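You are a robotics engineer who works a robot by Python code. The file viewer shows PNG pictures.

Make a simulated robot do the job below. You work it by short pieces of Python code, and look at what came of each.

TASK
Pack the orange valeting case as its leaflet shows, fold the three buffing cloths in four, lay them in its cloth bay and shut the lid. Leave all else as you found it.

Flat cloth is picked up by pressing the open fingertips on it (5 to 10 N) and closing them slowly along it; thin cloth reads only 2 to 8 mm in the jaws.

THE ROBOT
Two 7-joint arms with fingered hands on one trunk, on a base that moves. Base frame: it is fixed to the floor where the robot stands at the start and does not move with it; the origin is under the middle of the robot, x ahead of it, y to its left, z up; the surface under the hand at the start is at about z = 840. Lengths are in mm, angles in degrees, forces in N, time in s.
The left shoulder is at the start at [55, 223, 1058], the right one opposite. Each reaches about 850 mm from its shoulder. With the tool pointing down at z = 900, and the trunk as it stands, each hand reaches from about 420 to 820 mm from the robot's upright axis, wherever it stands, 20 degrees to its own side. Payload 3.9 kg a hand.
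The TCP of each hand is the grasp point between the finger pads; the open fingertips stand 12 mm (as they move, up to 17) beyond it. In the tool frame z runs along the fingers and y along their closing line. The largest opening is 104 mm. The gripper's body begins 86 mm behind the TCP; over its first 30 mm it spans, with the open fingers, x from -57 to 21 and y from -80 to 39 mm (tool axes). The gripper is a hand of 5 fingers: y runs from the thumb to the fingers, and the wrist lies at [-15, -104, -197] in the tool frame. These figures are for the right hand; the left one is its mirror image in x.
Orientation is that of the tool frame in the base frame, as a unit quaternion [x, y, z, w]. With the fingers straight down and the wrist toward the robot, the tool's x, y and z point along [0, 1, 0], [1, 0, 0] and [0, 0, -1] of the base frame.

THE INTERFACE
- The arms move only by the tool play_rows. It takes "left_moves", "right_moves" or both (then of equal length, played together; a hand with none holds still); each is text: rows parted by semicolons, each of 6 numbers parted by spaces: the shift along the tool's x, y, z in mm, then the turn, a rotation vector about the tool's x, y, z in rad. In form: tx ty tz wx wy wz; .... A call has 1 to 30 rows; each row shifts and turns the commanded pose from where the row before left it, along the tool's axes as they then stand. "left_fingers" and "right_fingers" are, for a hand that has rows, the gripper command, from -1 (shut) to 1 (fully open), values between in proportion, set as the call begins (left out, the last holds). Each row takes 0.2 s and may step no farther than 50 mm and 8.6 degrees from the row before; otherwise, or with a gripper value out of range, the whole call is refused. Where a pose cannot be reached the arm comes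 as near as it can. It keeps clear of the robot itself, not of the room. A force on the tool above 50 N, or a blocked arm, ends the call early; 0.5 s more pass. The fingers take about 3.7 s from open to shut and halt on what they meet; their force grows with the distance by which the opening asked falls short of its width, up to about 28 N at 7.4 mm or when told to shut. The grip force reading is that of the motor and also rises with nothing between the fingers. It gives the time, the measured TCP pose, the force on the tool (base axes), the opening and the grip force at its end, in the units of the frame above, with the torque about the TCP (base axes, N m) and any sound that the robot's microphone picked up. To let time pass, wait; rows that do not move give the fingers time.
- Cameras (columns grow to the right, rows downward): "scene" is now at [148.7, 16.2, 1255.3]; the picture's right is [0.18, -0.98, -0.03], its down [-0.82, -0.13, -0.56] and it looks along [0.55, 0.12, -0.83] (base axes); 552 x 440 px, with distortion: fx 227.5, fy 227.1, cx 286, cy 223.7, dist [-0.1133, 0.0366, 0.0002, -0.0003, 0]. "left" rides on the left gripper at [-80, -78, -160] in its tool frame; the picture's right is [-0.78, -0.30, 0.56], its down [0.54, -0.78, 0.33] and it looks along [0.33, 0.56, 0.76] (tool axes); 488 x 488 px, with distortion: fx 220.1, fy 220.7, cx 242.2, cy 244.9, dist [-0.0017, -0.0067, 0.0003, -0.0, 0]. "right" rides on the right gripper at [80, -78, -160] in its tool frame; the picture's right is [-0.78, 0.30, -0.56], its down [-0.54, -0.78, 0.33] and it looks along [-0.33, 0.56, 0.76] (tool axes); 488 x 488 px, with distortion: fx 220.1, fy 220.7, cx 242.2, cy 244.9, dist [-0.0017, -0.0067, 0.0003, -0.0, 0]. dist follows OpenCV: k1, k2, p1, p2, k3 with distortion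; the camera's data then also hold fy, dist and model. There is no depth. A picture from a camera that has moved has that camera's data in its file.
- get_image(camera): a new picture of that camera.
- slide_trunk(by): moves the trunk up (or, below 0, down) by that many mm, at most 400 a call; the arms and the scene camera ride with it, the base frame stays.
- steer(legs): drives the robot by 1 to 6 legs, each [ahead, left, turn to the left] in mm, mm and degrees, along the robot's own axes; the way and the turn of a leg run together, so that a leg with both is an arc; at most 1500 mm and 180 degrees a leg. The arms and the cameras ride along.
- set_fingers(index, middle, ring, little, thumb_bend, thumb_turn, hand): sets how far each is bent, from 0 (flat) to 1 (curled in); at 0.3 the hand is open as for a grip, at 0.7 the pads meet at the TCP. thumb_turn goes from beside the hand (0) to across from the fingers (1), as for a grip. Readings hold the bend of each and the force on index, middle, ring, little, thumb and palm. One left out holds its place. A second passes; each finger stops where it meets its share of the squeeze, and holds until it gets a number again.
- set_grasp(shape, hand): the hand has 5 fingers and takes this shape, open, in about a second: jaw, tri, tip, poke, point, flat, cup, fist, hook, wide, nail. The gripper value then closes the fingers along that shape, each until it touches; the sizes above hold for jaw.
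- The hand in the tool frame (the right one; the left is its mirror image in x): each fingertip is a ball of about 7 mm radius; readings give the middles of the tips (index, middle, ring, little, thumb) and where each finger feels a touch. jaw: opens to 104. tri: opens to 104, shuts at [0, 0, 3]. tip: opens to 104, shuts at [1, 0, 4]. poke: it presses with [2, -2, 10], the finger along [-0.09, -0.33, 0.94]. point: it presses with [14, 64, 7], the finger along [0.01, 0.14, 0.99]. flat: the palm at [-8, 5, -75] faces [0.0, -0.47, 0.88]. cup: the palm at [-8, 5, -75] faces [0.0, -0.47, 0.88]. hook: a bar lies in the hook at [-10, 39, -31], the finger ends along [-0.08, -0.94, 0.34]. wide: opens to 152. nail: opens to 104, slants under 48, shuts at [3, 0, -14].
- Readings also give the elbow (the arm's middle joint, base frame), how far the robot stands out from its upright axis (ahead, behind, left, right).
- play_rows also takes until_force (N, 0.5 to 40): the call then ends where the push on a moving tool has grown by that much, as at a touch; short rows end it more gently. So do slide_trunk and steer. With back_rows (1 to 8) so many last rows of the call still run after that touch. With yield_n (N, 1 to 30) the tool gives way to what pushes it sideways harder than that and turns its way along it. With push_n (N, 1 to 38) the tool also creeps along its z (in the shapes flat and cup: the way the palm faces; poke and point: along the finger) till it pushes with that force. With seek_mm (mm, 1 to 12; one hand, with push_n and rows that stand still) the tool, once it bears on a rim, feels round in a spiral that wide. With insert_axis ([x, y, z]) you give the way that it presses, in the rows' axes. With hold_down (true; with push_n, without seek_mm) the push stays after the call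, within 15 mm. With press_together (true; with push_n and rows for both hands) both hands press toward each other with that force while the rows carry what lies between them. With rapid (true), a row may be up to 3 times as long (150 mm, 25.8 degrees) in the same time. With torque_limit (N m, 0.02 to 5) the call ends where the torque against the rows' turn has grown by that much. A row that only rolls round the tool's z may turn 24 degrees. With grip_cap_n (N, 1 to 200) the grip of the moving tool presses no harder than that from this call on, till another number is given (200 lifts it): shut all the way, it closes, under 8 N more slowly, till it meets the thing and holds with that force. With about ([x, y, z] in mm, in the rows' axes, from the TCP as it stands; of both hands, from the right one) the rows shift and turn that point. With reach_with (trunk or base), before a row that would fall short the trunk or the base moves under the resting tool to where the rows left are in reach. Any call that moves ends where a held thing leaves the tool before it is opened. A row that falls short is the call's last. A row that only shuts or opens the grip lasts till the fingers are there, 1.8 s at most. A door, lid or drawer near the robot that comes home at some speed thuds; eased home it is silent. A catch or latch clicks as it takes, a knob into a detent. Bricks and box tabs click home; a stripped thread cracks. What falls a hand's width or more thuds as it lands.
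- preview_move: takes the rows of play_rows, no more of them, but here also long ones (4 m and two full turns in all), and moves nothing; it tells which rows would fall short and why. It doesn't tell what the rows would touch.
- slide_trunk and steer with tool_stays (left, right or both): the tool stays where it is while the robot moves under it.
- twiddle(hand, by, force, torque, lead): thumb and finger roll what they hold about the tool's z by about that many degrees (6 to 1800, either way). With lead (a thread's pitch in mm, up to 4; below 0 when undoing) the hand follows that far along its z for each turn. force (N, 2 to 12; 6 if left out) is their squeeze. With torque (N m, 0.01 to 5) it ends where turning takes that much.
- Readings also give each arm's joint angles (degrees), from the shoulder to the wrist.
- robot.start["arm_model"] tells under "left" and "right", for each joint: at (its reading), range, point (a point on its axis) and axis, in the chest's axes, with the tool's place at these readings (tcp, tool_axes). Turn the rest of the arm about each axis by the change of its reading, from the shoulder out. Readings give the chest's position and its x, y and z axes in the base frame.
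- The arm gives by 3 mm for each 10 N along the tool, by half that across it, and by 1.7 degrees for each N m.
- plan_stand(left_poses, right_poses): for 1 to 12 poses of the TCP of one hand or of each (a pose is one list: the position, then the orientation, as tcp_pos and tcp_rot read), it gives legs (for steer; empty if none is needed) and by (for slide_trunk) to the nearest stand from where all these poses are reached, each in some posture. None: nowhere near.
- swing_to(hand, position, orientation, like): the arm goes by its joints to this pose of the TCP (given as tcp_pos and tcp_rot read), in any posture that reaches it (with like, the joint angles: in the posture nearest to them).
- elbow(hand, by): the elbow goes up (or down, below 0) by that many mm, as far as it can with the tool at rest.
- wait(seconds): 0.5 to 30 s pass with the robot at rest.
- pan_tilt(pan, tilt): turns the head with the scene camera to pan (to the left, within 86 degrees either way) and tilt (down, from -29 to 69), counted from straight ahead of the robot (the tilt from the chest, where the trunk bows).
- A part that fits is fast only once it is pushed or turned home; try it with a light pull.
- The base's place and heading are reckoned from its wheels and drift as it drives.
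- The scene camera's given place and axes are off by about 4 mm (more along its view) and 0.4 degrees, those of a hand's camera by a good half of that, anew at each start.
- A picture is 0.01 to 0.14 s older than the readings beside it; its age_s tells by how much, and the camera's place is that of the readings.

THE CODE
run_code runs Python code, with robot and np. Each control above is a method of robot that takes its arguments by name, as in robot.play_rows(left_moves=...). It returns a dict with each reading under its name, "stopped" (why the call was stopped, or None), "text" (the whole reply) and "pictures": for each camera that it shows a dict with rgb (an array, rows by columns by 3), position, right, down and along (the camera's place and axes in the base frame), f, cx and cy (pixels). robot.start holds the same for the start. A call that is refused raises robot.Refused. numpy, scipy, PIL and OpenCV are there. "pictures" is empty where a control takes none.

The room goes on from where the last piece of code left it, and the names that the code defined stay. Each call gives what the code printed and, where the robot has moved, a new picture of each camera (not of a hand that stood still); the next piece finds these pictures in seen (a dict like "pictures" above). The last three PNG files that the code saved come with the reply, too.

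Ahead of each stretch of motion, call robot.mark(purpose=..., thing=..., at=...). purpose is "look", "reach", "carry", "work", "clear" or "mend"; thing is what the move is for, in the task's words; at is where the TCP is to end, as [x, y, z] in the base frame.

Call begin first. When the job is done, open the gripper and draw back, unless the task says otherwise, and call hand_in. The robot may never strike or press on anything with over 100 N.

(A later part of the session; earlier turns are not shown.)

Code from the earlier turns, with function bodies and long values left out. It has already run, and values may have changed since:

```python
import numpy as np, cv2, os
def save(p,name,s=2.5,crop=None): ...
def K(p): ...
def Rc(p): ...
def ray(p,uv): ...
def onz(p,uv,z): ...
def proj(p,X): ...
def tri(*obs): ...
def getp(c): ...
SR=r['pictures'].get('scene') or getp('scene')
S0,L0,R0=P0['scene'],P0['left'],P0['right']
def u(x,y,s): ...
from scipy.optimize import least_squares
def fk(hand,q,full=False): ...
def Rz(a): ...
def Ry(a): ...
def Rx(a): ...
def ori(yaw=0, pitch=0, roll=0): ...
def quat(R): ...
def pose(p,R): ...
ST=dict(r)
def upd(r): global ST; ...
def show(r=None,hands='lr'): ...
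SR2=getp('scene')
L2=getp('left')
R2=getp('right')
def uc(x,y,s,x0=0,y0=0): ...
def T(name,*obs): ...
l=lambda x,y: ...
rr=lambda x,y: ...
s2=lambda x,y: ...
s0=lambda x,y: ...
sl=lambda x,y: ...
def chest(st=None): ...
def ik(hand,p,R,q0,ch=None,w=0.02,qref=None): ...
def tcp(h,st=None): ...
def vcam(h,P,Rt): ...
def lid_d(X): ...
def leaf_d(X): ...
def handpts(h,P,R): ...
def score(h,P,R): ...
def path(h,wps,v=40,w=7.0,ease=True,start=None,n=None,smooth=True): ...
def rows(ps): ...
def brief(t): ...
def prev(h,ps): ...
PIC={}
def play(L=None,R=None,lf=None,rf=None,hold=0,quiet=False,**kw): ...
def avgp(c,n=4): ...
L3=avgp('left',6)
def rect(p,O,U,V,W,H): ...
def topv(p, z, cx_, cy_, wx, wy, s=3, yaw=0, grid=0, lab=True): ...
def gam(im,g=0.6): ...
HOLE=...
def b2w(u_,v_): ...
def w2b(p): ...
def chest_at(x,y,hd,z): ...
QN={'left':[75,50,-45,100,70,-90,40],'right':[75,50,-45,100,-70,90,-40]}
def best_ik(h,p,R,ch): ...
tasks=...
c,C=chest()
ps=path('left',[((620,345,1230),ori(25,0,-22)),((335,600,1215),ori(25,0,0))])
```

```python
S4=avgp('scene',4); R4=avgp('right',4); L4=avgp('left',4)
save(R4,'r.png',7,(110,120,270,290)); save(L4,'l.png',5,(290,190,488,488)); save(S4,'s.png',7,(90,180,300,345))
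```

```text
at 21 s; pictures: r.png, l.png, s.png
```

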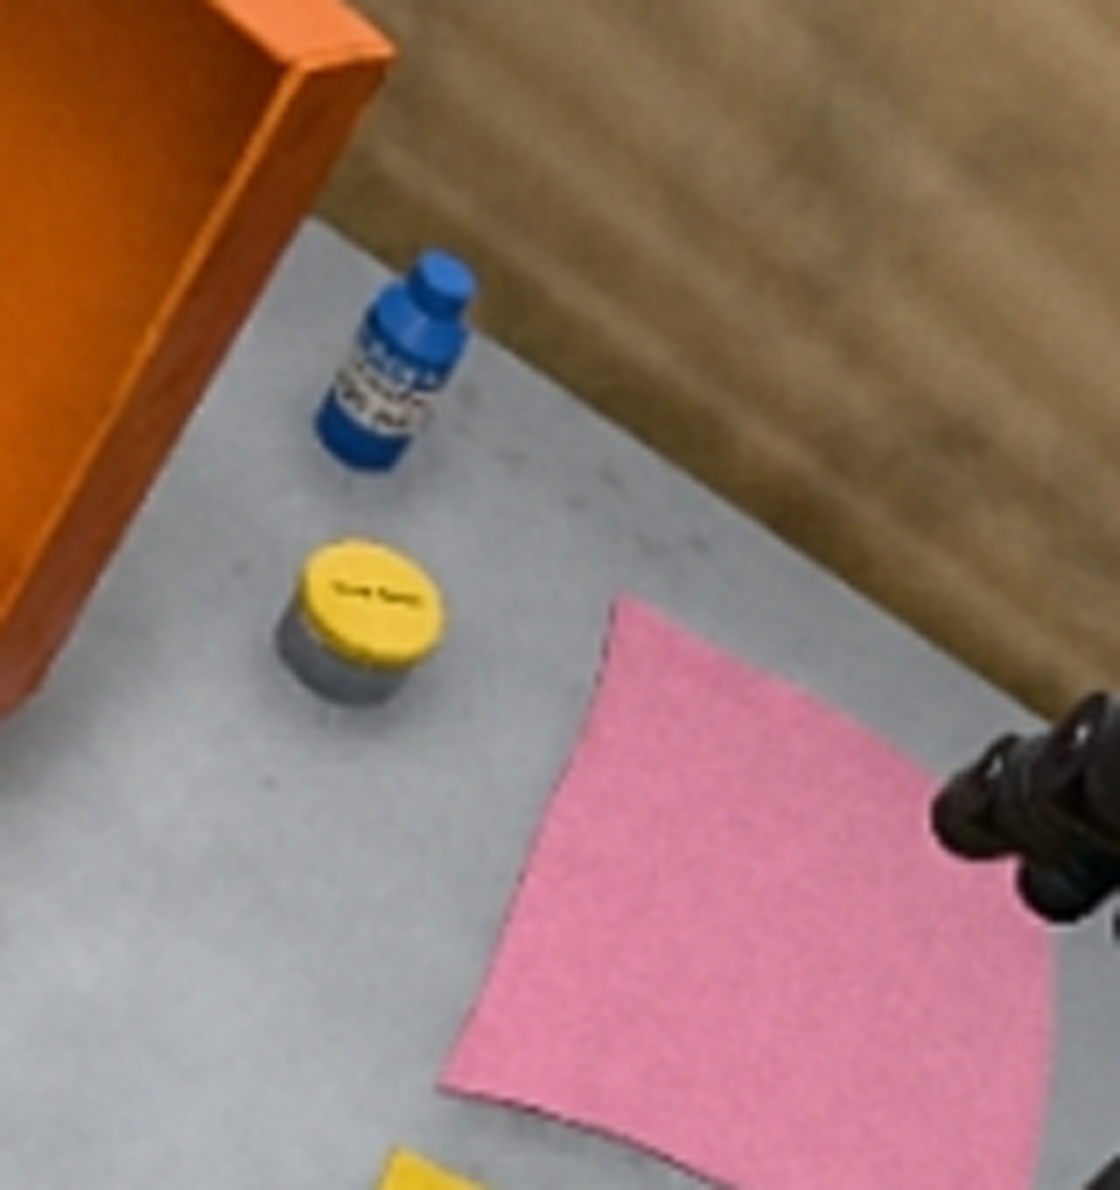

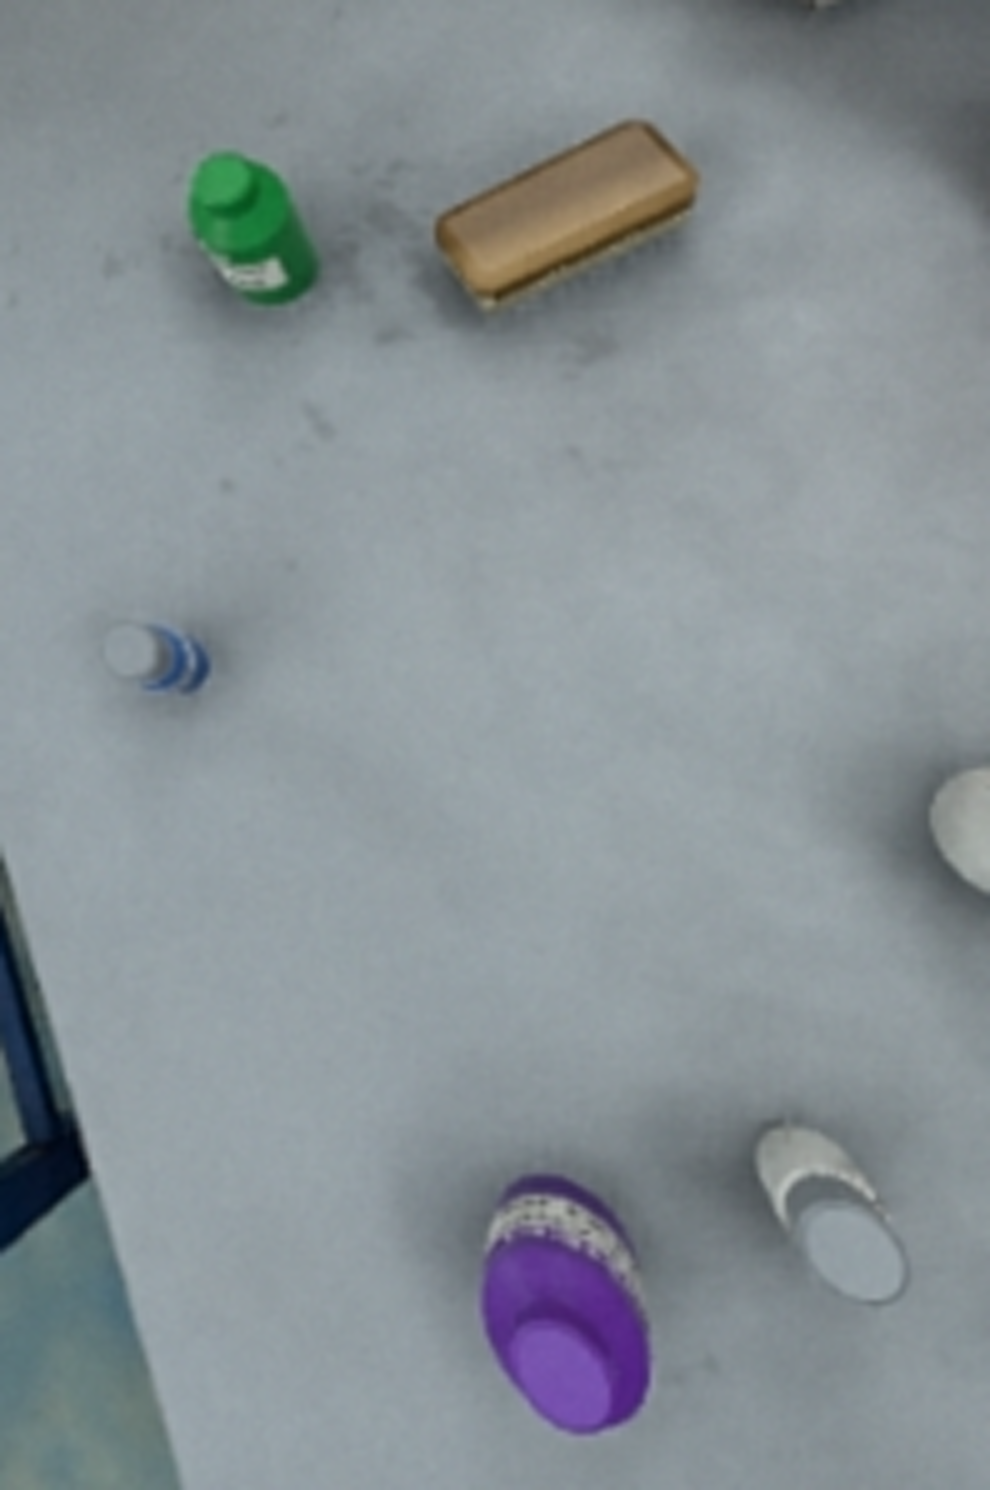

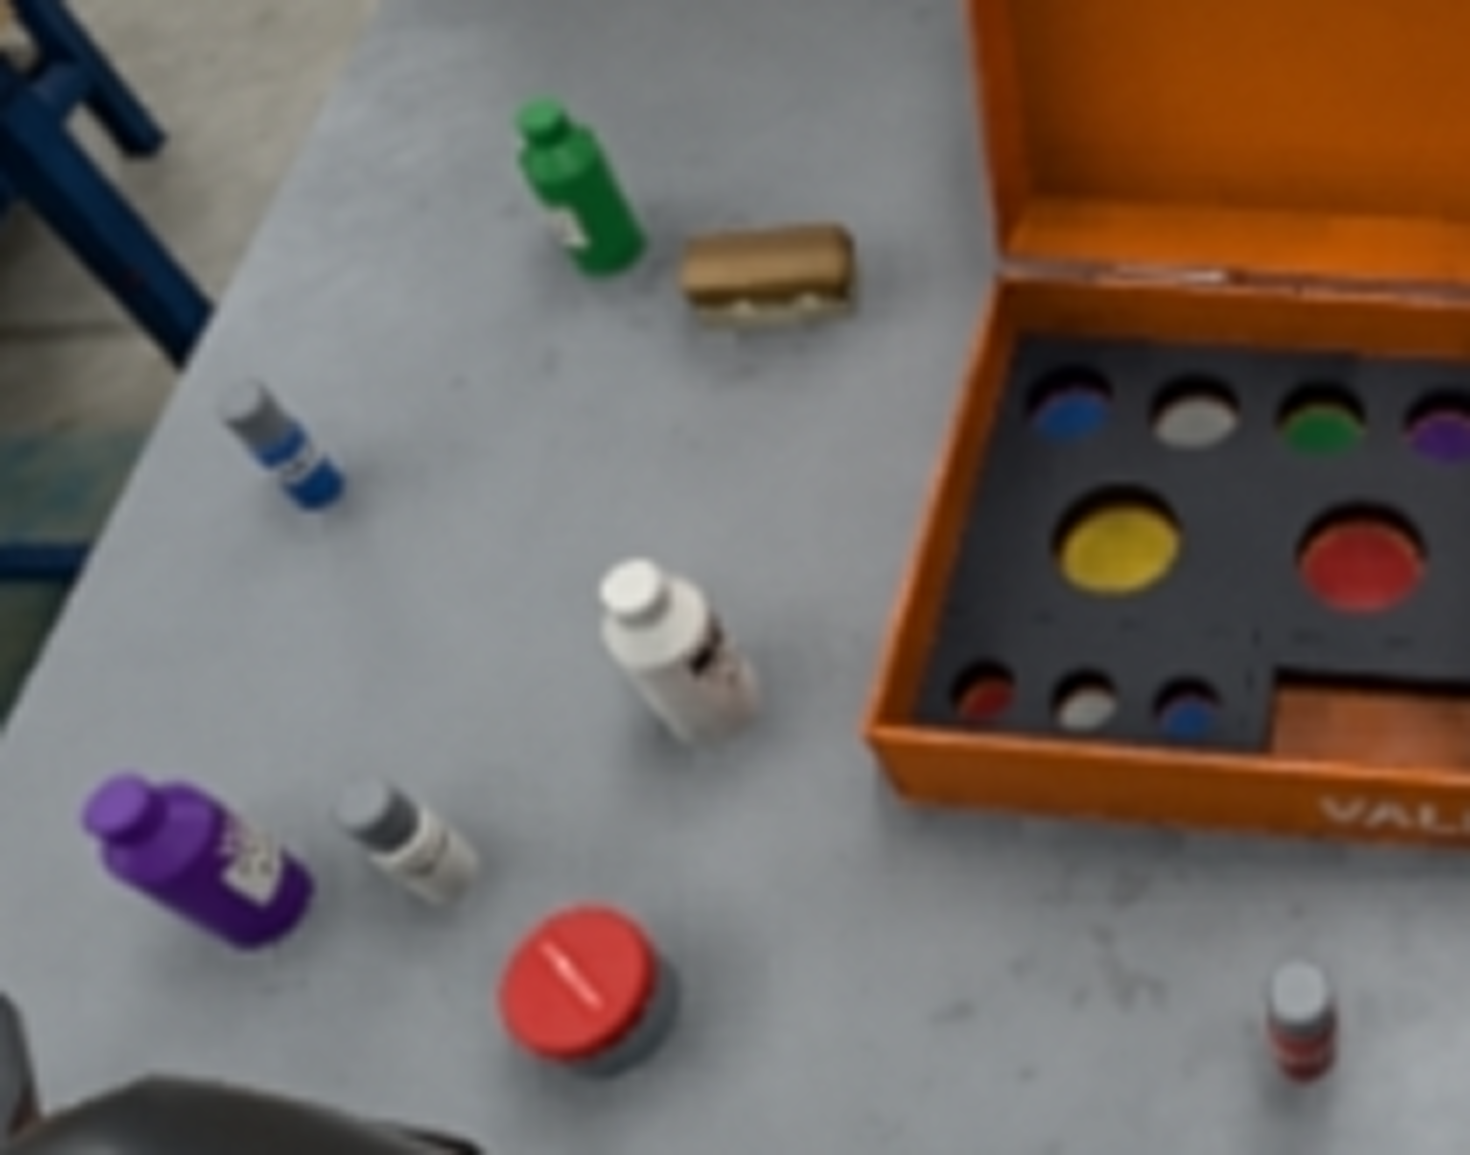

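```python
l4=lambda x,y:(L4,x,y,5,290,190); r4=lambda x,y:(R4,x,y,7,110,120); s4=lambda x,y:(S4,x,y,7,90,180)
OB={}
OB['green']=T('green',l4(224,179),s4(543,116),s0(289,443),sl(794,349))
OB['purple']=T('purple',l4(561,1373),s4(116,804))
OB['wpen']=T('wpen',l4(853,1252),s4(361,804),s0(139,866),sl(585,630))
OB['bpen']=T('bpen',l4(130,650),s4(245,402),(L0,434,1177,2.5),(L2,247,430,1))
OB['white']=T('white',s4(632,588),s0(316,707),sl(741,567),(L2,376,430,1))
OB['rjar']=T('rjar',s4(577,980),s0(297,961),sl(644,760))
OB['rpen']=T('rpen',s4(1301,990),s0(761,930),sl(1022,951),(SR,335,1245,3),(SR2,535,1220,3))
OB['blue']=T('blue',r4(443,275),(L2,932,322,5,210,10))
OB['yjar']=T('yjar',r4(373,600),(SR2,494,658,3),(L3,1430,1183,3))
T('brush top',l4(566,203),s4(768,258),s0(443,520))
T('lidTRf',r4(297,70),(R0,1135,320,2.5),(SR2,412,550,3))
T('lidTRb',r4(397,52),(SR2,390,543,3),rr(1503,970))
T('pinkFL',r4(622,590),s2(1146,541),(SR2,493,608,3))
T('pinkNL',r4(438,1088),s2(1228,691),(SR2,651,666,3),s0(1299,508))
T('yelFL',r4(400,1150),s2(1234,711),(SR2,666,680,3),s0(1310,535))
T('yelNL',(R4,92,427,1),s2(1326,950),(R2,267,412,1),(R0,849,1096,2.5))
print(onz(R4,uc(443,275,7,110,120),940),onz(R4,uc(365,437,7,110,120),841))
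def circ(c,r_,z,n=48): 
    a=np.linspace(0,2*np.pi,n); return np.c_[c[0]+r_*np.cos(a),c[1]+r_*np.sin(a),np.full(n,z)]
def view(p,polys,center,half=40,s=8,g=1.0,cols=None):
    uv=proj(p,center)[0] if len(center)==3 else np.array(center); x0,y0=int(uv[0]-half),int(uv[1]-half)
    pad=cv2.copyMakeBorder(p['rgb'],400,400,400,400,cv2.BORDER_CONSTANT)
    x0=int(np.clip(x0,-400,p['rgb'].shape[1]+400-2*half)); y0=int(np.clip(y0,-400,p['rgb'].shape[0]+400-2*half))
    im=cv2.resize(pad[y0+400:y0+400+2*half,x0+400:x0+400+2*half],None,fx=s,fy=s,interpolation=cv2.INTER_CUBIC); im=gam(im,g).copy()
    for i,P in enumerate(polys):
        q=((proj(p,P)-[x0,y0]+.5)*s-.5); col=cols[i] if cols else (0,255,255)
        for a in q: cv2.circle(im,(int(round(a[0])),int(round(a[1]))),1,col,-1)
    return im
def bottle(c,zb=841): return [circ(c,18.5,zb),circ(c,18.5,zb+77),circ(c,11,zb+100,24)]
def jar(c,zb=841): return [circ(c,25,zb),circ(c,26,zb+38)]
def pen(c,zb=841): return [circ(c,11,zb,24),circ(c,10,zb+70,24)]
MOD={'green':bottle,'purple':bottle,'white':bottle,'blue':bottle,'rjar':jar,'yjar':jar,'rpen':pen,'wpen':pen,'bpen':pen}
ims=[view(p,MOD[n](OB[n]),OB[n]-[0,0,30],30,6) for p,n in [(L4,'green'),(L4,'purple'),(L4,'wpen'),(R4,'blue'),(R4,'yjar'),(L3,'yjar'),(L0,'bpen'),(L0,'white'),(S4,'green'),(S4,'purple'),(S4,'rjar'),(S4,'rpen')]]
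def tile(ims,n): 
    ims=list(ims)+[ims[0]*0]*((-len(ims))%n); return np.vstack([np.hstack(ims[i:i+n]) for i in range(0,len(ims),n)])
save(tile(ims,4),'a.png',1)
```

```text
green [508.9 571.4 939.1] [0.32, 0.4, 0.52, 0.67]
purple [146.7 514.6 945.6] [1.3, 0.79]
wpen [180.6 445.3 914.5] [2.04, 0.7, 1.46, 0.7]
bpen [325.8 625.5 917.2] [0.54, 1.1, 0.85, 1.22]
white [280.5 372.8 943.9] [0.86, 1.77, 0.24, 1.86]
rjar [154.2 353.4 872.9] [0.39, 0.2, 0.64]
rpen [217.7  87.8 907.2] [0.19, 0.14, 1.4, 1.1, 0.69]
blue [871.5 -59.3 945.2] [0.53, 0.71]
yjar [ 784.9 -136.7  877.3] [1.39, 1.02, 1.3]
brush top [502.6 457.  871.8] [0.31, 0.59, 0.73]
lidTRf [ 645.2 -104.9 1138.4] [0.9, 1.35, 0.56]
lidTRb [ 698.1  -95.8 1124. ] [0.57, 0.55, 0.54]
pinkFL [ 920.9 -185.9  848.9] [0.54, 0.32, 0.25]
pinkNL [ 664.4 -287.3  840.6] [0.31, 0.69, 0.88, 0.33]
yelFL [ 637.6 -293.   834.9] [0.49, 0.28, 0.05, 0.9]
yelNL [ 359.8 -361.1  841.8] [1.03, 1.56, 0.9, 0.38]
[880.52252293 -56.15177974 940.        ] [882.18603762 -59.94701721 841.        ]
at 21 s; pictures: a.png
```

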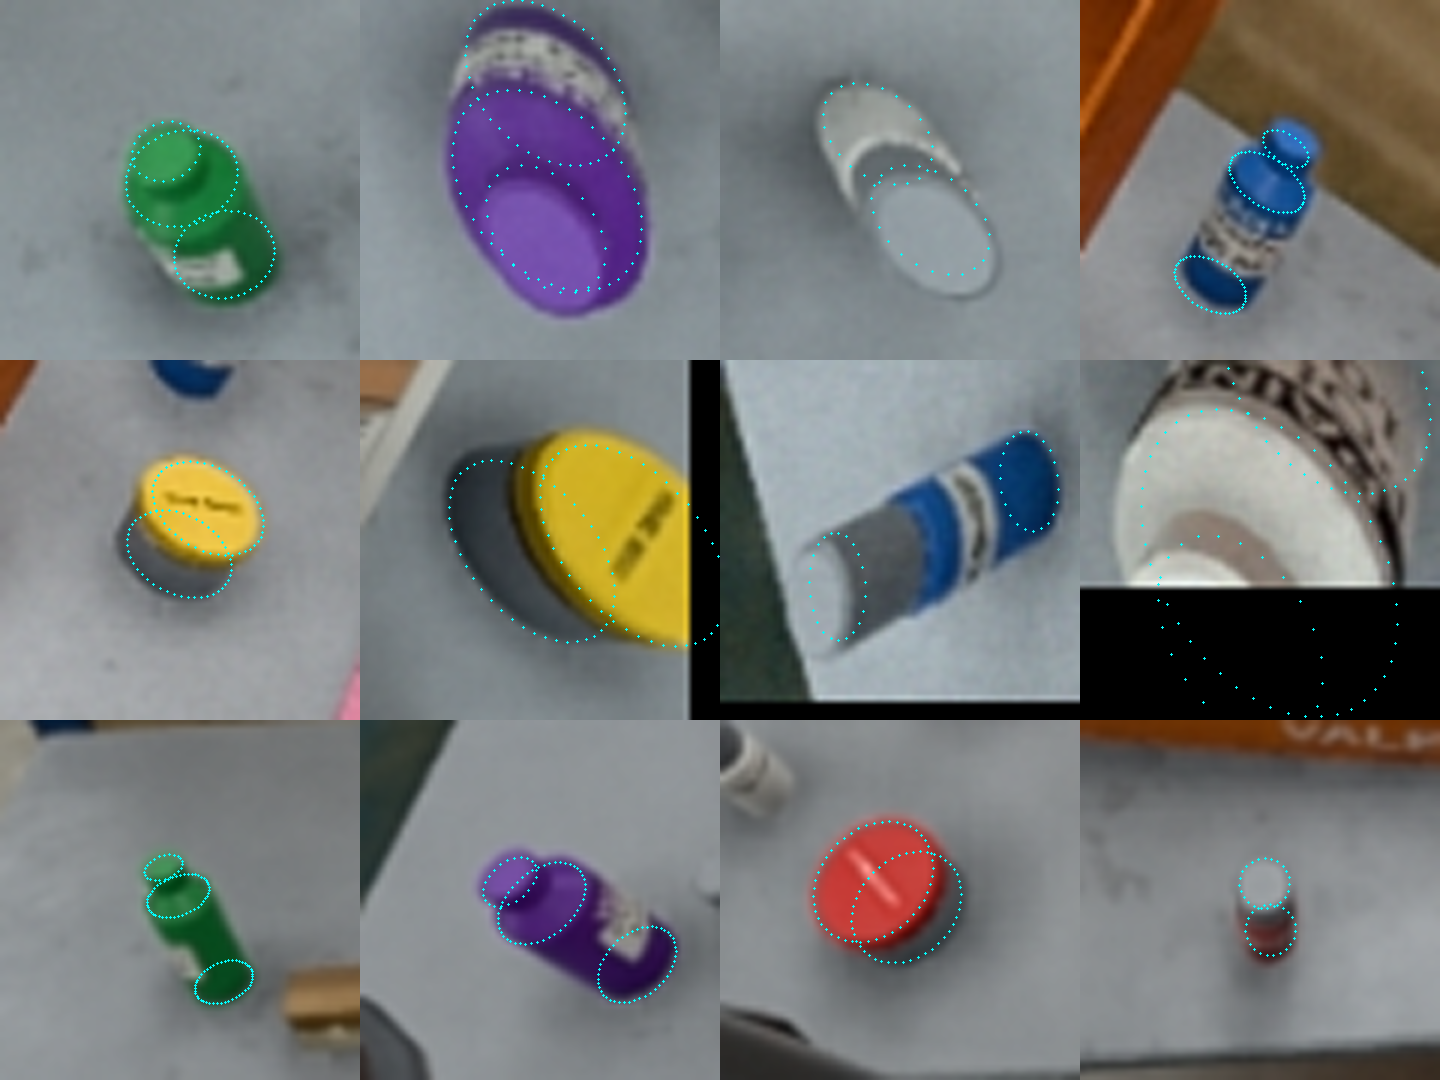

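```python
def leg_to(x,y,hd):
    x0,y0,h0=ST['robot x, y, heading']; th=hd-h0
    d=Rz(-h0-th/2)@np.array([x-x0,y-y0,0.]); k=np.sinc(np.radians(th)/2/np.pi)
    return [round(float(d[0]/k),1),round(float(d[1]/k),1),round(float(th),1)]
robot.mark(purpose='reach',thing='blue bottle',at=[680,-270,1080])
lg=leg_to(111,-174,25); print(lg)
r=upd(robot.steer(legs=[lg])); show(r); PIC.update(r['pictures'])
```

```text
[73.4, -196.7, 25.0]
stopped None clock 23.6 base [112.2, -171.2, 23.9] chest [84.9, -186.6, 1266.1] trunk [-380.0, 11.0]
left [173.8, 507.6, 1214.1] [0.35, 0.937, 0.001, 0.002] F [-0.2, 0.2, 0.1] gap 64.1 grip 0.0 ff [0.1, 0.0, 0.1, 0.1, 0.0, 0.0] q [57.3, 108.4, -41.3, 100.4, 88.9, -70.5, 23.7] el [-160.0, 294.0, 1329.0]
right [676.8, -280.4, 1213.6] [0.43, 0.899, 0.078, 0.036] F [0.3, 0.2, -0.1] gap 103.9 grip 0.1 ff [0.0, 0.1, 0.0, 0.0, 0.0, 0.0] q [73.7, 71.7, -46.4, 111.5, 77.6, -74.6, 22.3] el [442.0, -606.0, 1247.0]
at 24 s; pictures: scene, right, left
```

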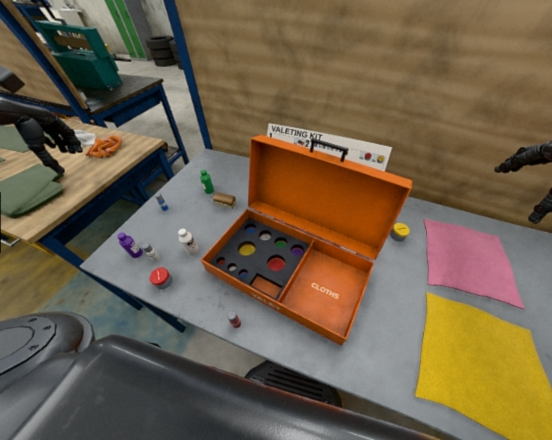

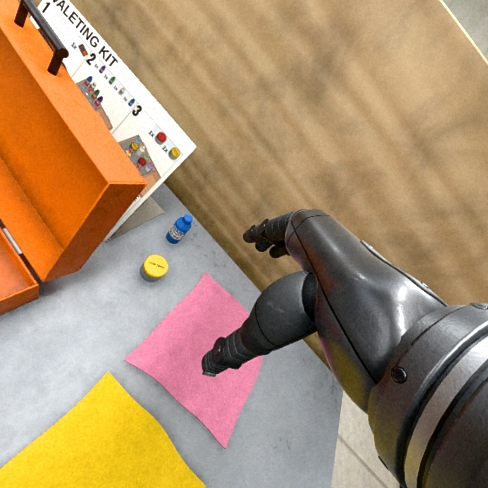

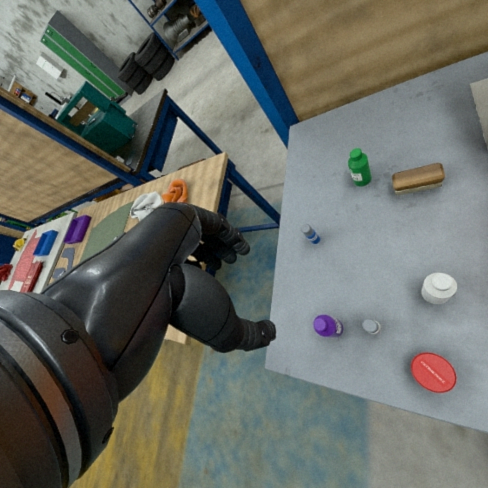

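```python
S5=avgp('scene',3); R5=avgp('right',3); L5=avgp('left',3)
r=upd(robot.slide_trunk(by=-140)); show(r); print(r['chest axes'],r['stands out'])
S6=avgp('scene',3); R6=avgp('right',3); L6=avgp('left',3)
ims=[view(p,MOD[n](OB[n]),OB[n]-[0,0,30],40,4) for p,n in [(L5,'green'),(L5,'purple'),(L5,'white'),(L5,'rjar'),(L6,'green'),(L6,'purple'),(L6,'white'),(L6,'wpen'),(R5,'blue'),(R5,'yjar'),(R6,'blue'),(R6,'yjar')]]
save(tile(ims,4),'a.png',1)
save(np.hstack([gam(topv(p,868,410,180,280,300,2.6,grid=20)) for p in (S4,S5)]),'b.png',1)
```

```text
stopped None clock 25.9 base [112.2, -171.1, 23.9] chest [105.3, -175.8, 1125.0] trunk [-240.0, 151.0]
left [172.5, 509.1, 1074.3] [0.349, 0.937, 0.002, 0.003] F [-0.2, 0.0, 0.0] gap 64.1 grip 0.0 ff [0.1, 0.0, 0.1, 0.0, 0.0, 0.0] q [57.8, 116.0, -41.7, 102.8, 95.3, -64.9, 22.0] el [-158.0, 279.0, 1213.0]
right [675.5, -279.0, 1075.6] [0.43, 0.899, 0.08, 0.039] F [0.2, 0.2, -0.1] gap 103.9 grip 0.1 ff [0.0, 0.0, 0.0, 0.1, 0.0, 0.0] q [63.3, 68.9, -25.4, 115.9, 75.4, -82.7, 22.2] el [463.0, -593.0, 1072.0]
[[0.9105, 0.4052, -0.0823], [-0.4066, 0.9136, -0.0006], [0.0749, 0.034, 0.9966]] [550.0, 400.0, 670.0, 600.0]
at 26 s; pictures: scene, right, left, a.png, b.png
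```

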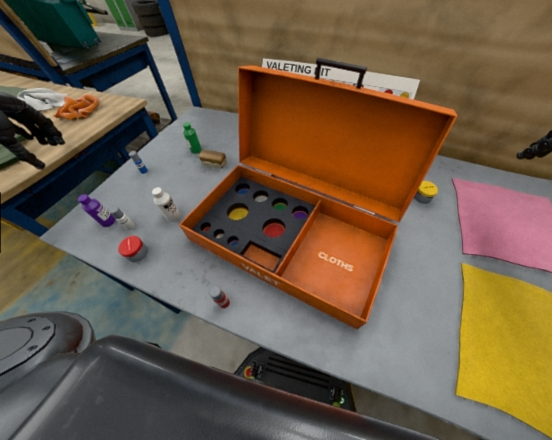

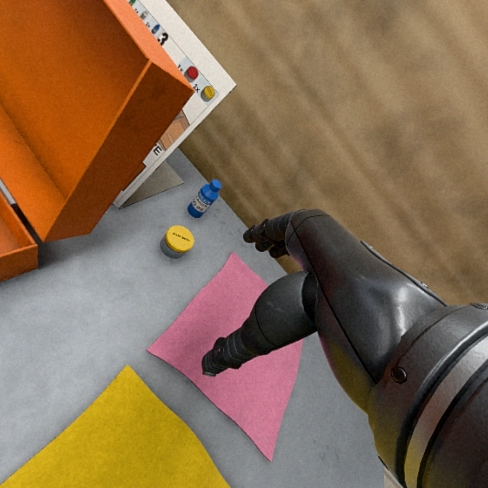

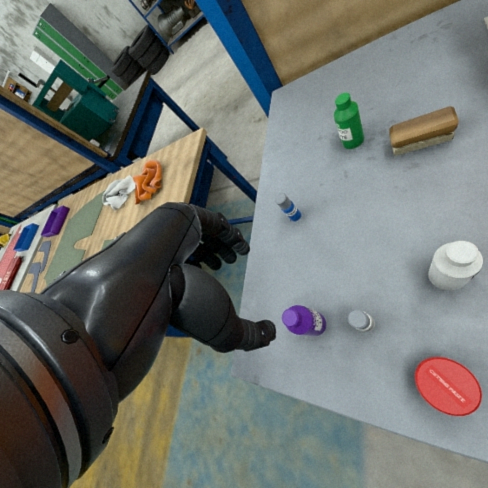

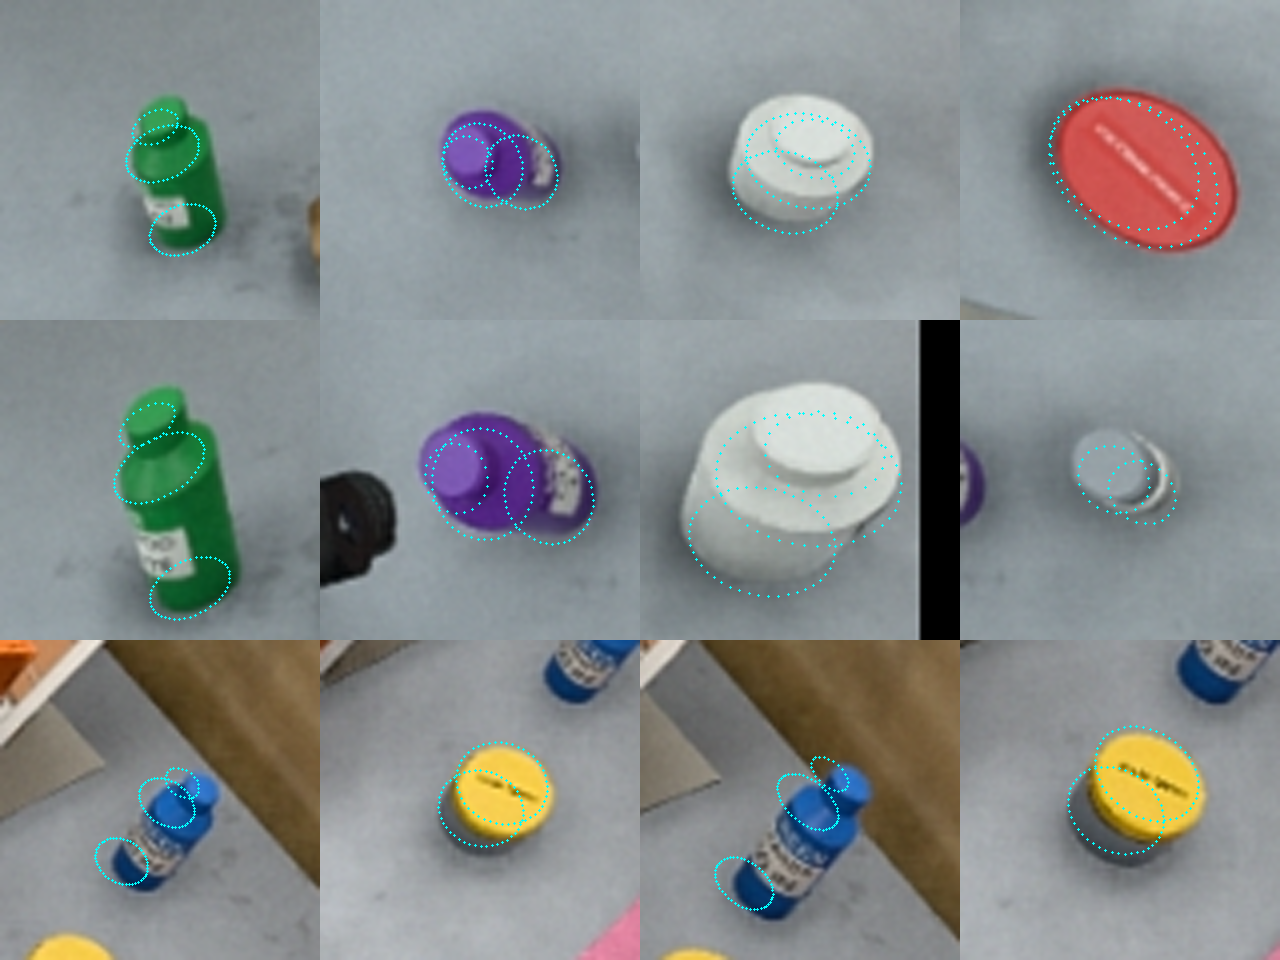

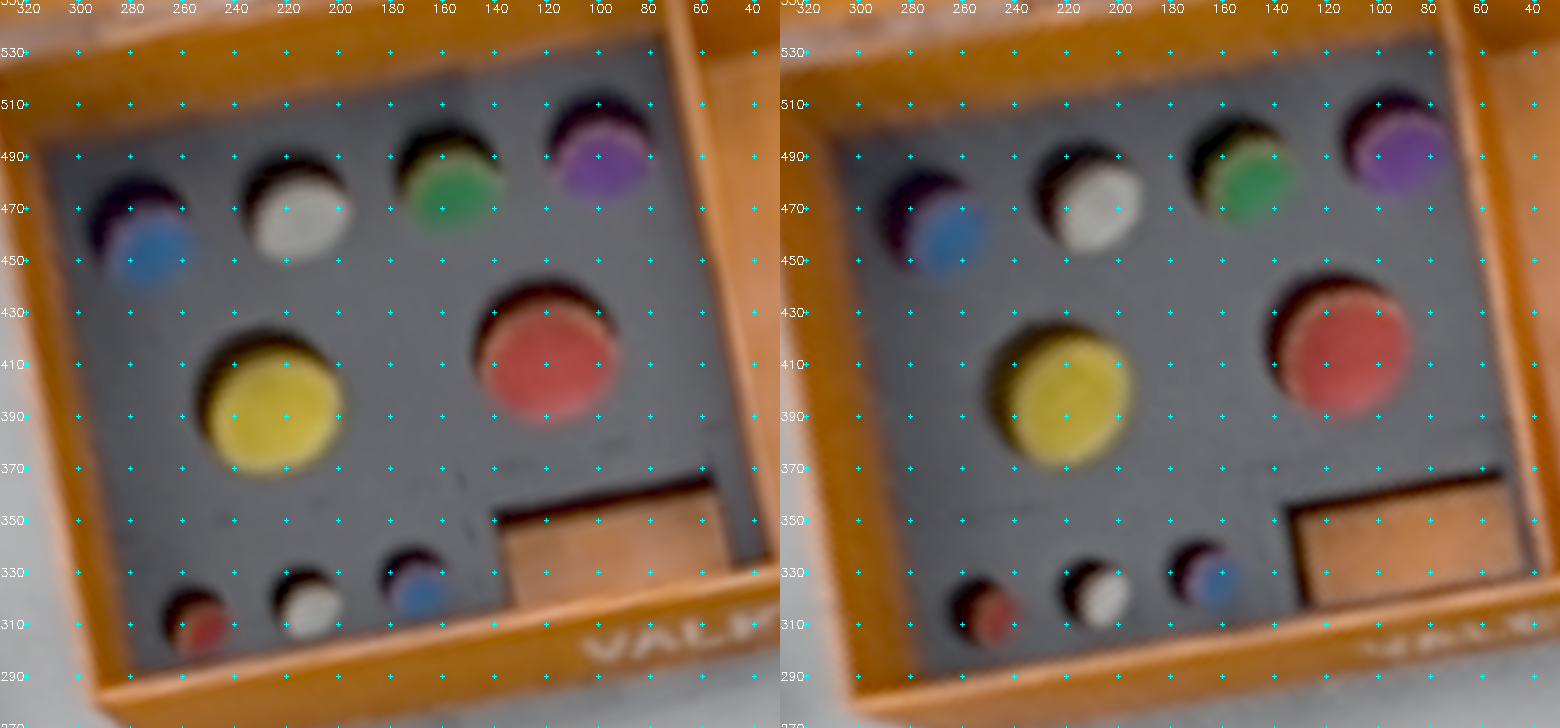

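```python
from scipy.ndimage import map_coordinates, gaussian_filter
def fproj(p,X):
    c=(np.atleast_2d(X)-p['position'])@Rc(p).T; x=c[:,0]/c[:,2]; y=c[:,1]/c[:,2]; k=p['dist']; r2=x*x+y*y; f=1+k[0]*r2+k[1]*r2*r2
    return np.c_[(x*f+2*k[2]*x*y+k[3]*(r2+2*x*x))*p['f']+p['cx'],(y*f+k[2]*(r2+2*y*y)+2*k[3]*x*y)*p['fy']+p['cy']]
def lab(p):
    if 'lab' not in p or p.get('lab_id')!=id(p['rgb']):
        p['lab']=cv2.cvtColor(p['rgb'].astype(np.float32)/255,cv2.COLOR_RGB2LAB); p['lab_id']=id(p['rgb'])
    return p['lab']
def edge_search(p,uv,n,rad):
    t=np.arange(-rad-1,rad+1.01,0.25); Q=uv[:,None,:]+t[None,:,None]*n[:,None,:]; Lb=lab(p)
    V=np.stack([map_coordinates(Lb[...,k],[Q[...,1],Q[...,0]],order=1,mode='nearest') for k in range(3)],-1)*[1,.5,.5]
    G=np.linalg.norm(V[:,6:]-V[:,:-6],axis=-1); tt=t[3:-3]; G=gaussian_filter(G,(0,1))
    i=np.argmax(G*np.exp(-0.5*(tt/(rad*1.0))**2),axis=1); off=[];
    for g,j in zip(G,i):
        while 0<j<len(tt)-1 and max(g[j-1],g[j+1])>g[j]: j+=1 if g[j+1]>g[j-1] else -1
        a,b=max(0,j-3),min(len(tt),j+4); w=np.maximum(g[a:b]-0.6*g[j],0)+1e-9; off.append((w*tt[a:b]).sum()/w.sum())
    return np.array(off),G[np.arange(len(i)),i]
def rev_pts(prof,base,Rm,S):
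    pr=np.array(prof,float); k=S[:,0].astype(int); k2=np.minimum(k+1,len(pr)-1); zr=pr[k]+(pr[k2]-pr[k])*S[:,1:2]
    return np.c_[zr[:,1]*np.cos(S[:,2]),zr[:,1]*np.sin(S[:,2]),zr[:,0]]@Rm.T+base
def rev_samples(p,prof,base,Rm,top=True):
    pr=np.array(prof,float); C=Rm.T@(p['position']-base); a=np.linspace(0,2*np.pi,40,endpoint=False)
    cir=[fproj(p,rev_pts(prof,base,Rm,np.c_[np.full(40,k),np.zeros(40),a])) for k in range(len(pr))]
    hulls=[cv2.convexHull(np.vstack(cir[k:k+2]).astype(np.float32)) for k in range(len(pr)-1)]
    S=[];D=[]
    for k in range(len(pr)):
        for x in a: S.append((k,0,x)); D.append((k,0,x+0.01))
    rho,ph=np.hypot(C[0],C[1]),np.arctan2(C[1],C[0])
    for k in range(len(pr)-1):
        dz,dr=pr[k+1]-pr[k]
        if dz<2: continue
        cs=(pr[k,1]+dr/dz*(C[2]-pr[k,0]))/rho
        if abs(cs)<1:
            for sg in (1,-1):
                for t in np.linspace(.08,.92,max(2,int(dz/5))): S.append((k,t,ph+sg*np.arccos(cs))); D.append((k,t+.01,ph+sg*np.arccos(cs)))
    S=np.array(S);uv=fproj(p,rev_pts(prof,base,Rm,S)); d=fproj(p,rev_pts(prof,base,Rm,np.array(D)))-uv; n=np.c_[d[:,1],-d[:,0]]; n/=np.linalg.norm(n,axis=1,keepdims=True)
    keep=np.array([(all(cv2.pointPolygonTest(h,(float(x),float(y)),True)<0.25 for h in hulls) or (top and s[0]==len(pr)-1)) and 3<x<p['rgb'].shape[1]-4 and 3<y<p['rgb'].shape[0]-4 for (x,y),s in zip(uv,S)])
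    return S[keep],uv[keep],n[keep]
def fit(items,x0,sig,rads=(5,3,2,1.5),verbose=True):
    """items: list of (pic, fn(x)->(prof,base,Rm), keepfn or None)"""
    x=np.array(x0,float); x0=x.copy(); sig=np.array(sig,float)
    for rad in rads:
        data=[]
        for p,fn,kf in items:
            S,uv,n=rev_samples(p,*fn(x))
            if kf is not None and len(S):
                m=kf(S,uv); S,uv,n=S[m],uv[m],n[m]
            if not len(S): continue
            off,g=edge_search(p,uv,n,rad); data.append((p,fn,S,uv+off[:,None]*n,n,np.clip(g/10,0.05,1)))
        def res(x):
            return np.concatenate([w*((fproj(p,rev_pts(*fn(x),S))-t)*n).sum(1) for p,fn,S,t,n,w in data]+[(x-x0)/sig*0.5])
        s=least_squares(res,x,loss='cauchy',f_scale=max(0.35,rad/5)); x=s.x
    if verbose: print('fit',x.round(1),'n',len(s.fun),'med',np.median(np.abs(s.fun)).round(2))
    return x
def sil(p,prof,base,Rm): return rev_pts(prof,base,Rm,rev_samples(p,prof,base,Rm)[0])
I3=np.eye(3)
def bprof(r=19,hs=78,hn=90,rc=11,H=104): return [(0,r),(hs,r),(hn,rc),(H,rc)]
names=['green','purple','white','blue']
init={'green':OB['green'][:2]+[3,-3],'purple':OB['purple'][:2]+[3,0],'white':OB['white'][:2]+[3,0],'blue':np.array([880,-68])}
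x0=np.r_[np.concatenate([init[n] for n in names]),841,19,78,90,11,104]
def mk(i): return lambda x:(bprof(*x[9:]),np.array([x[2*i],x[2*i+1],x[8]]),I3)
items=[(p,mk(i),None) for i in range(3) for p in (L5,L6)]+[(p,mk(3),None) for p in (R5,R6)]
xb=fit(items,x0,[20]*8+[4,3,8,8,3,8],rads=(6,4,3,2,1.5,1.5))
save(tile([view(p,[sil(p,*fn(xb))],fn(xb)[1]+[0,0,50],40,5) for p,fn,_ in items],4),'a.png',1)
```

```text
fit [516.6 570.6 150.7 517.9 287.5 374.9 884.1 -65.  837.5  19.9  76.5  91.7
  11.7 103. ] n 915 med 0.24
at 26 s; pictures: a.png
```

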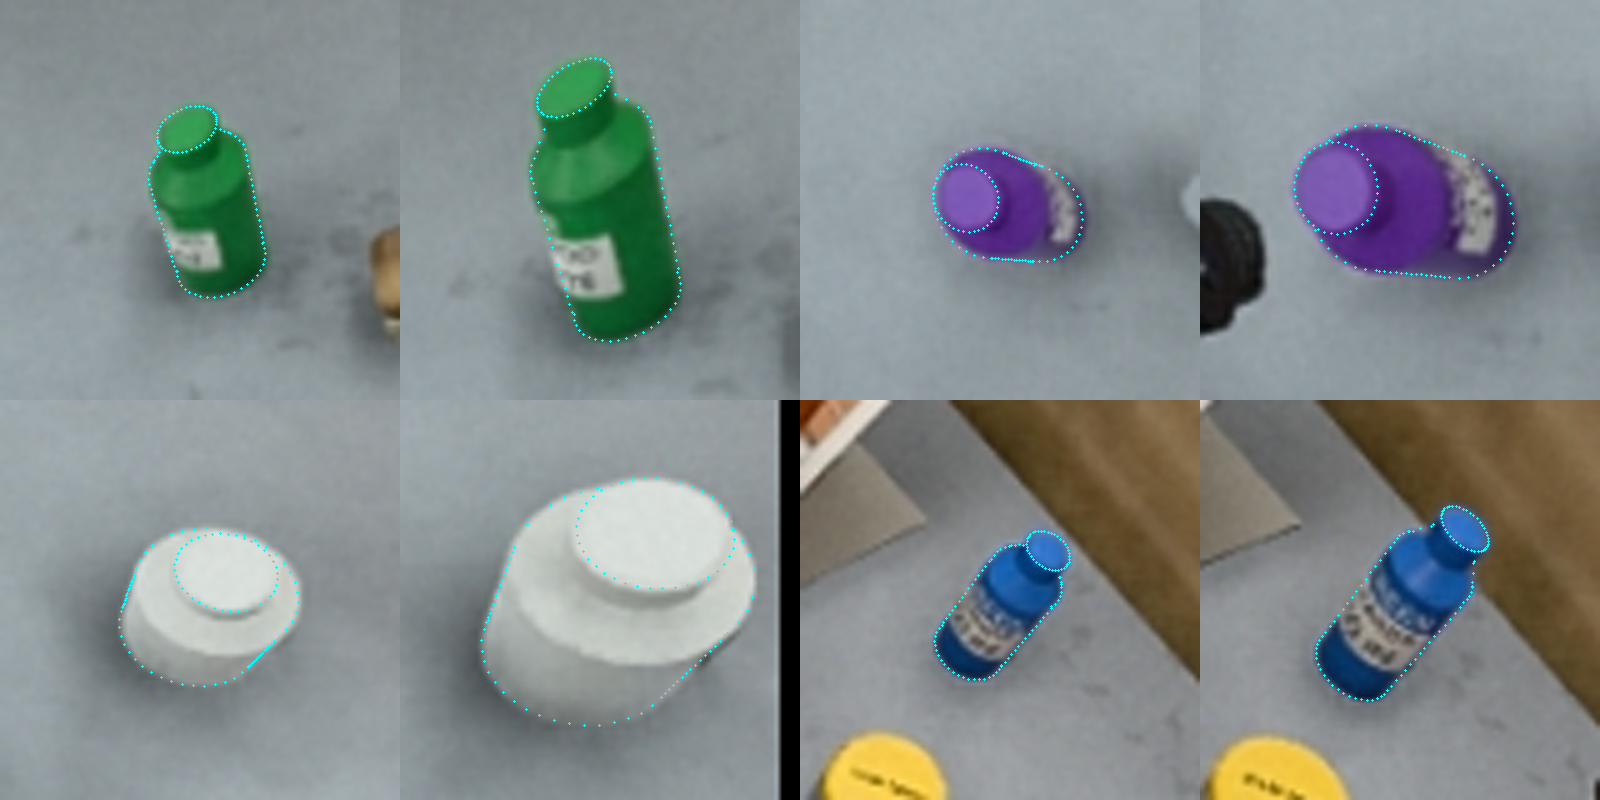

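```python
hn=list(HOLE); x0=np.r_[np.concatenate([HOLE[n][:2] for n in hn]),868,21,28,13.5]
def mkh(i): 
    ri=19+(0 if i<4 else 1 if i<6 else 2)
    return lambda x:([(0,x[ri])],np.array([x[2*i],x[2*i+1],x[18]]),I3)
xh=fit([(p,mkh(i),None) for i in range(9) for p in (L0,R0,L2,R2)],x0,[5]*18+[3,2,2,2],rads=(1.5,1,1))
for p in (L0,L2,R0,R2):
    fit([(p,mkh(i),None) for i in range(9)],xh,[5]*18+[.001,2,2,2],rads=(1,1))
def jprof(r=26,hl=28,rl=27,H=38): return [(0,r),(hl,r),(hl+.01,rl),(H,rl)]
f1=lambda x:(jprof(*x[5:]),np.array([x[0],x[1],x[4]]),I3); f2=lambda x:(jprof(*x[5:]),np.array([x[2],x[3],x[4]]),I3)
items=[(L5,f1,None),(L6,f1,None),(R5,f2,None),(R6,f2,None)]
xj=fit(items,[157,352,785,-142,839,26,28,27,38],[20]*4+[2,3,5,3,5],rads=(6,4,3,2,1.5))
save(tile([view(p,[sil(p,*fn(xj))],fn(xj)[1]+[0,0,20],40,5) for p,fn,_ in items],4),'a.png',1)
Rb=ori(47,0)
ps=path('right',[((800,-150,1030),ori(45,5)),((880,-69,975),Rb),((884,-65,937),Rb)])
print(prev('right',ps)); print([round(lid_d(handpts('right',*p)).min()) for p in ps],[round(leaf_d(handpts('right',*p)).min()) for p in ps])
q,e,pts=ik('right',(884,-65,937),Rb,ST['right_joint angles']);print(q.round(0),e,pts.round(0))
```

```text
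fit [459.6 274.6 470.5 215.5 482.1 156.5 493.7  97.1 394.9 226.1 415.2 118.4
 309.8 253.1 318.  212.2 325.9 167.5 867.4  21.   28.1  12.6] n 961 med 0.35
fit [460.4 275.9 471.8 216.3 483.4 156.3 495.   96.2 394.9 226.4 415.3 118.1
 309.  253.8 317.1 211.8 325.9 167.5 867.4  21.5  28.4  13.5] n 264 med 0.11
fit [460.  273.6 471.2 214.5 482.5 154.9 494.3  95.  393.8 226.5 414.7 118.2
 309.6 253.  317.8 211.7 324.8 169.5 867.4  21.6  26.6  12.2] n 348 med 0.13
fit [459.6 274.6 470.  215.5 481.5 156.6 493.   97.7 394.9 226.1 415.1 118.6
 309.8 253.1 318.  212.2 325.9 167.5 867.4  21.2  28.1  12.6] n 172 med 0.08
fit [459.1 274.3 470.4 215.6 482.  156.5 493.4  97.5 394.3 225.7 415.3 118.4
 309.8 253.1 318.  212.2 326.6 166.6 867.4  21.2  28.3  11.6] n 244 med 0.11
fit [ 156.3  350.3  785.1 -141.2  838.2   26.4   38.4   28.    38.6] n 375 med 0.22
every row is in reach
right fingertips at the last pose, as now bent (base frame): [[919.0, -19.0, 931.0], [932.0, -30.0, 930.0], [945.0, -42.0, 934.0], [954.0, -53.0, 953.0], [844.0, -109.0, 933.0]]
[123, 113, 92, 84, 82, 55, 38, 30, 37, 57, 67, 70] [248, 233, 199, 167, 136, 104, 75, 59, 62, 53, 61, 65]
[ 90.   9. -44.  16.  60. -62. -24.] 0.18973575672451445 [[ 203. -302. 1122.]
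 [ 232. -366. 1122.]
 [ 327. -341. 1115.]
 [ 545. -269. 1112.]
 [ 639. -240. 1110.]
 [ 824. -152. 1134.]
 [ 846. -127. 1090.]]
at 26 s; pictures: scene, a.png
```

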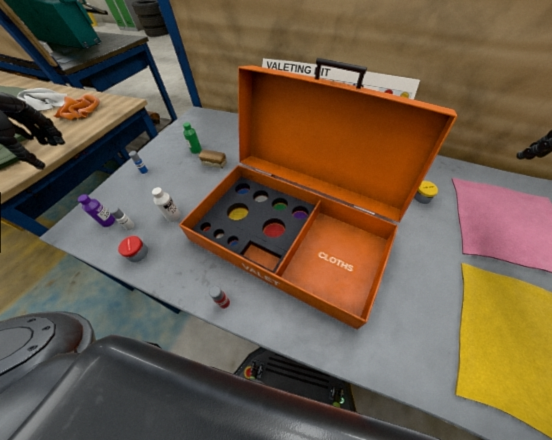

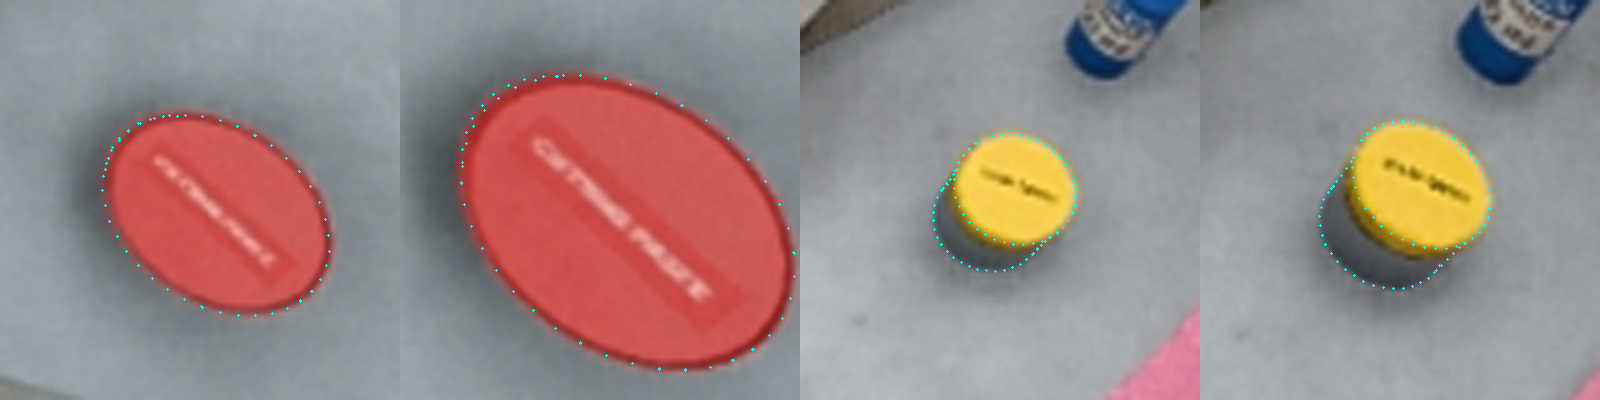

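```python
print(ST['left_fingertips'],ST['left_finger_gap'])
Rb=ori(44,3)
ps=path('right',[((835,-150,1015),ori(42,5)),((883,-67,972),Rb)])
print(prev('right',ps)); print([round(lid_d(handpts('right',*p)).min()) for p in ps])
robot.mark(purpose='reach',thing='blue bottle',at=[884,-65,942])
r=play(R=ps,rf=-0.1)
print(r['right_fingertips'])
R7=avgp('right',3)
BP=bprof(19.8,76,91,11.6,102.5)
fb=lambda x:(BP,np.array(x[:3]),I3)
x=fit([(R7,fb,None)],[884,-65,839],[10,10,2]); x=fit([(p,fb,None) for p in (R5,R6,R7)],[884,-65,839],[10,10,5])
save(view(R7,[sil(R7,*fb(x))],x+[0,0,80],90,5),'a.png',1)
```

```text
[[-6.1, 38.6, 4.1], [11.1, 37.9, 4.7], [27.5, 39.4, 0.3], [42.3, 40.5, -12.2], [0.6, -40.0, 2.8]] 64.1
every row is in reach
right fingertips at the last pose, as now bent (base frame): [[921.0, -23.0, 969.0], [933.0, -34.0, 968.0], [945.0, -47.0, 972.0], [954.0, -60.0, 991.0], [841.0, -109.0, 964.0]]
[123, 118, 109, 108, 100, 77, 59, 41, 25, 37, 51, 57]
stopped None clock 28.6 base [112.1, -171.1, 23.9] chest [106.5, -174.0, 1125.0] trunk [-240.0, 151.0]
right [884.0, -66.2, 968.7] [0.392, 0.92, 0.023, 0.008] F [0.0, 0.4, 0.2] gap 45.6 grip 0.0 ff [0.0, 0.0, 0.1, 0.0, 0.0, 0.0] q [87.1, 15.7, -44.0, 32.9, 56.2, -66.4, -12.2] el [555.0, -303.0, 1094.0]
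  > right joints allow a turn about the tool's z of: [60.0, -10.0]
[[6.3, 30.1, 4.0], [-10.7, 30.7, 3.9], [-27.2, 31.1, 0.0], [-42.8, 33.2, -12.0], [0.2, -31.0, 3.4]]
fit [884.3 -65.5 839.8] n 110 med 0.2
fit [884.5 -65.2 838.3] n 343 med 0.24
at 29 s; pictures: scene, right, a.png
```

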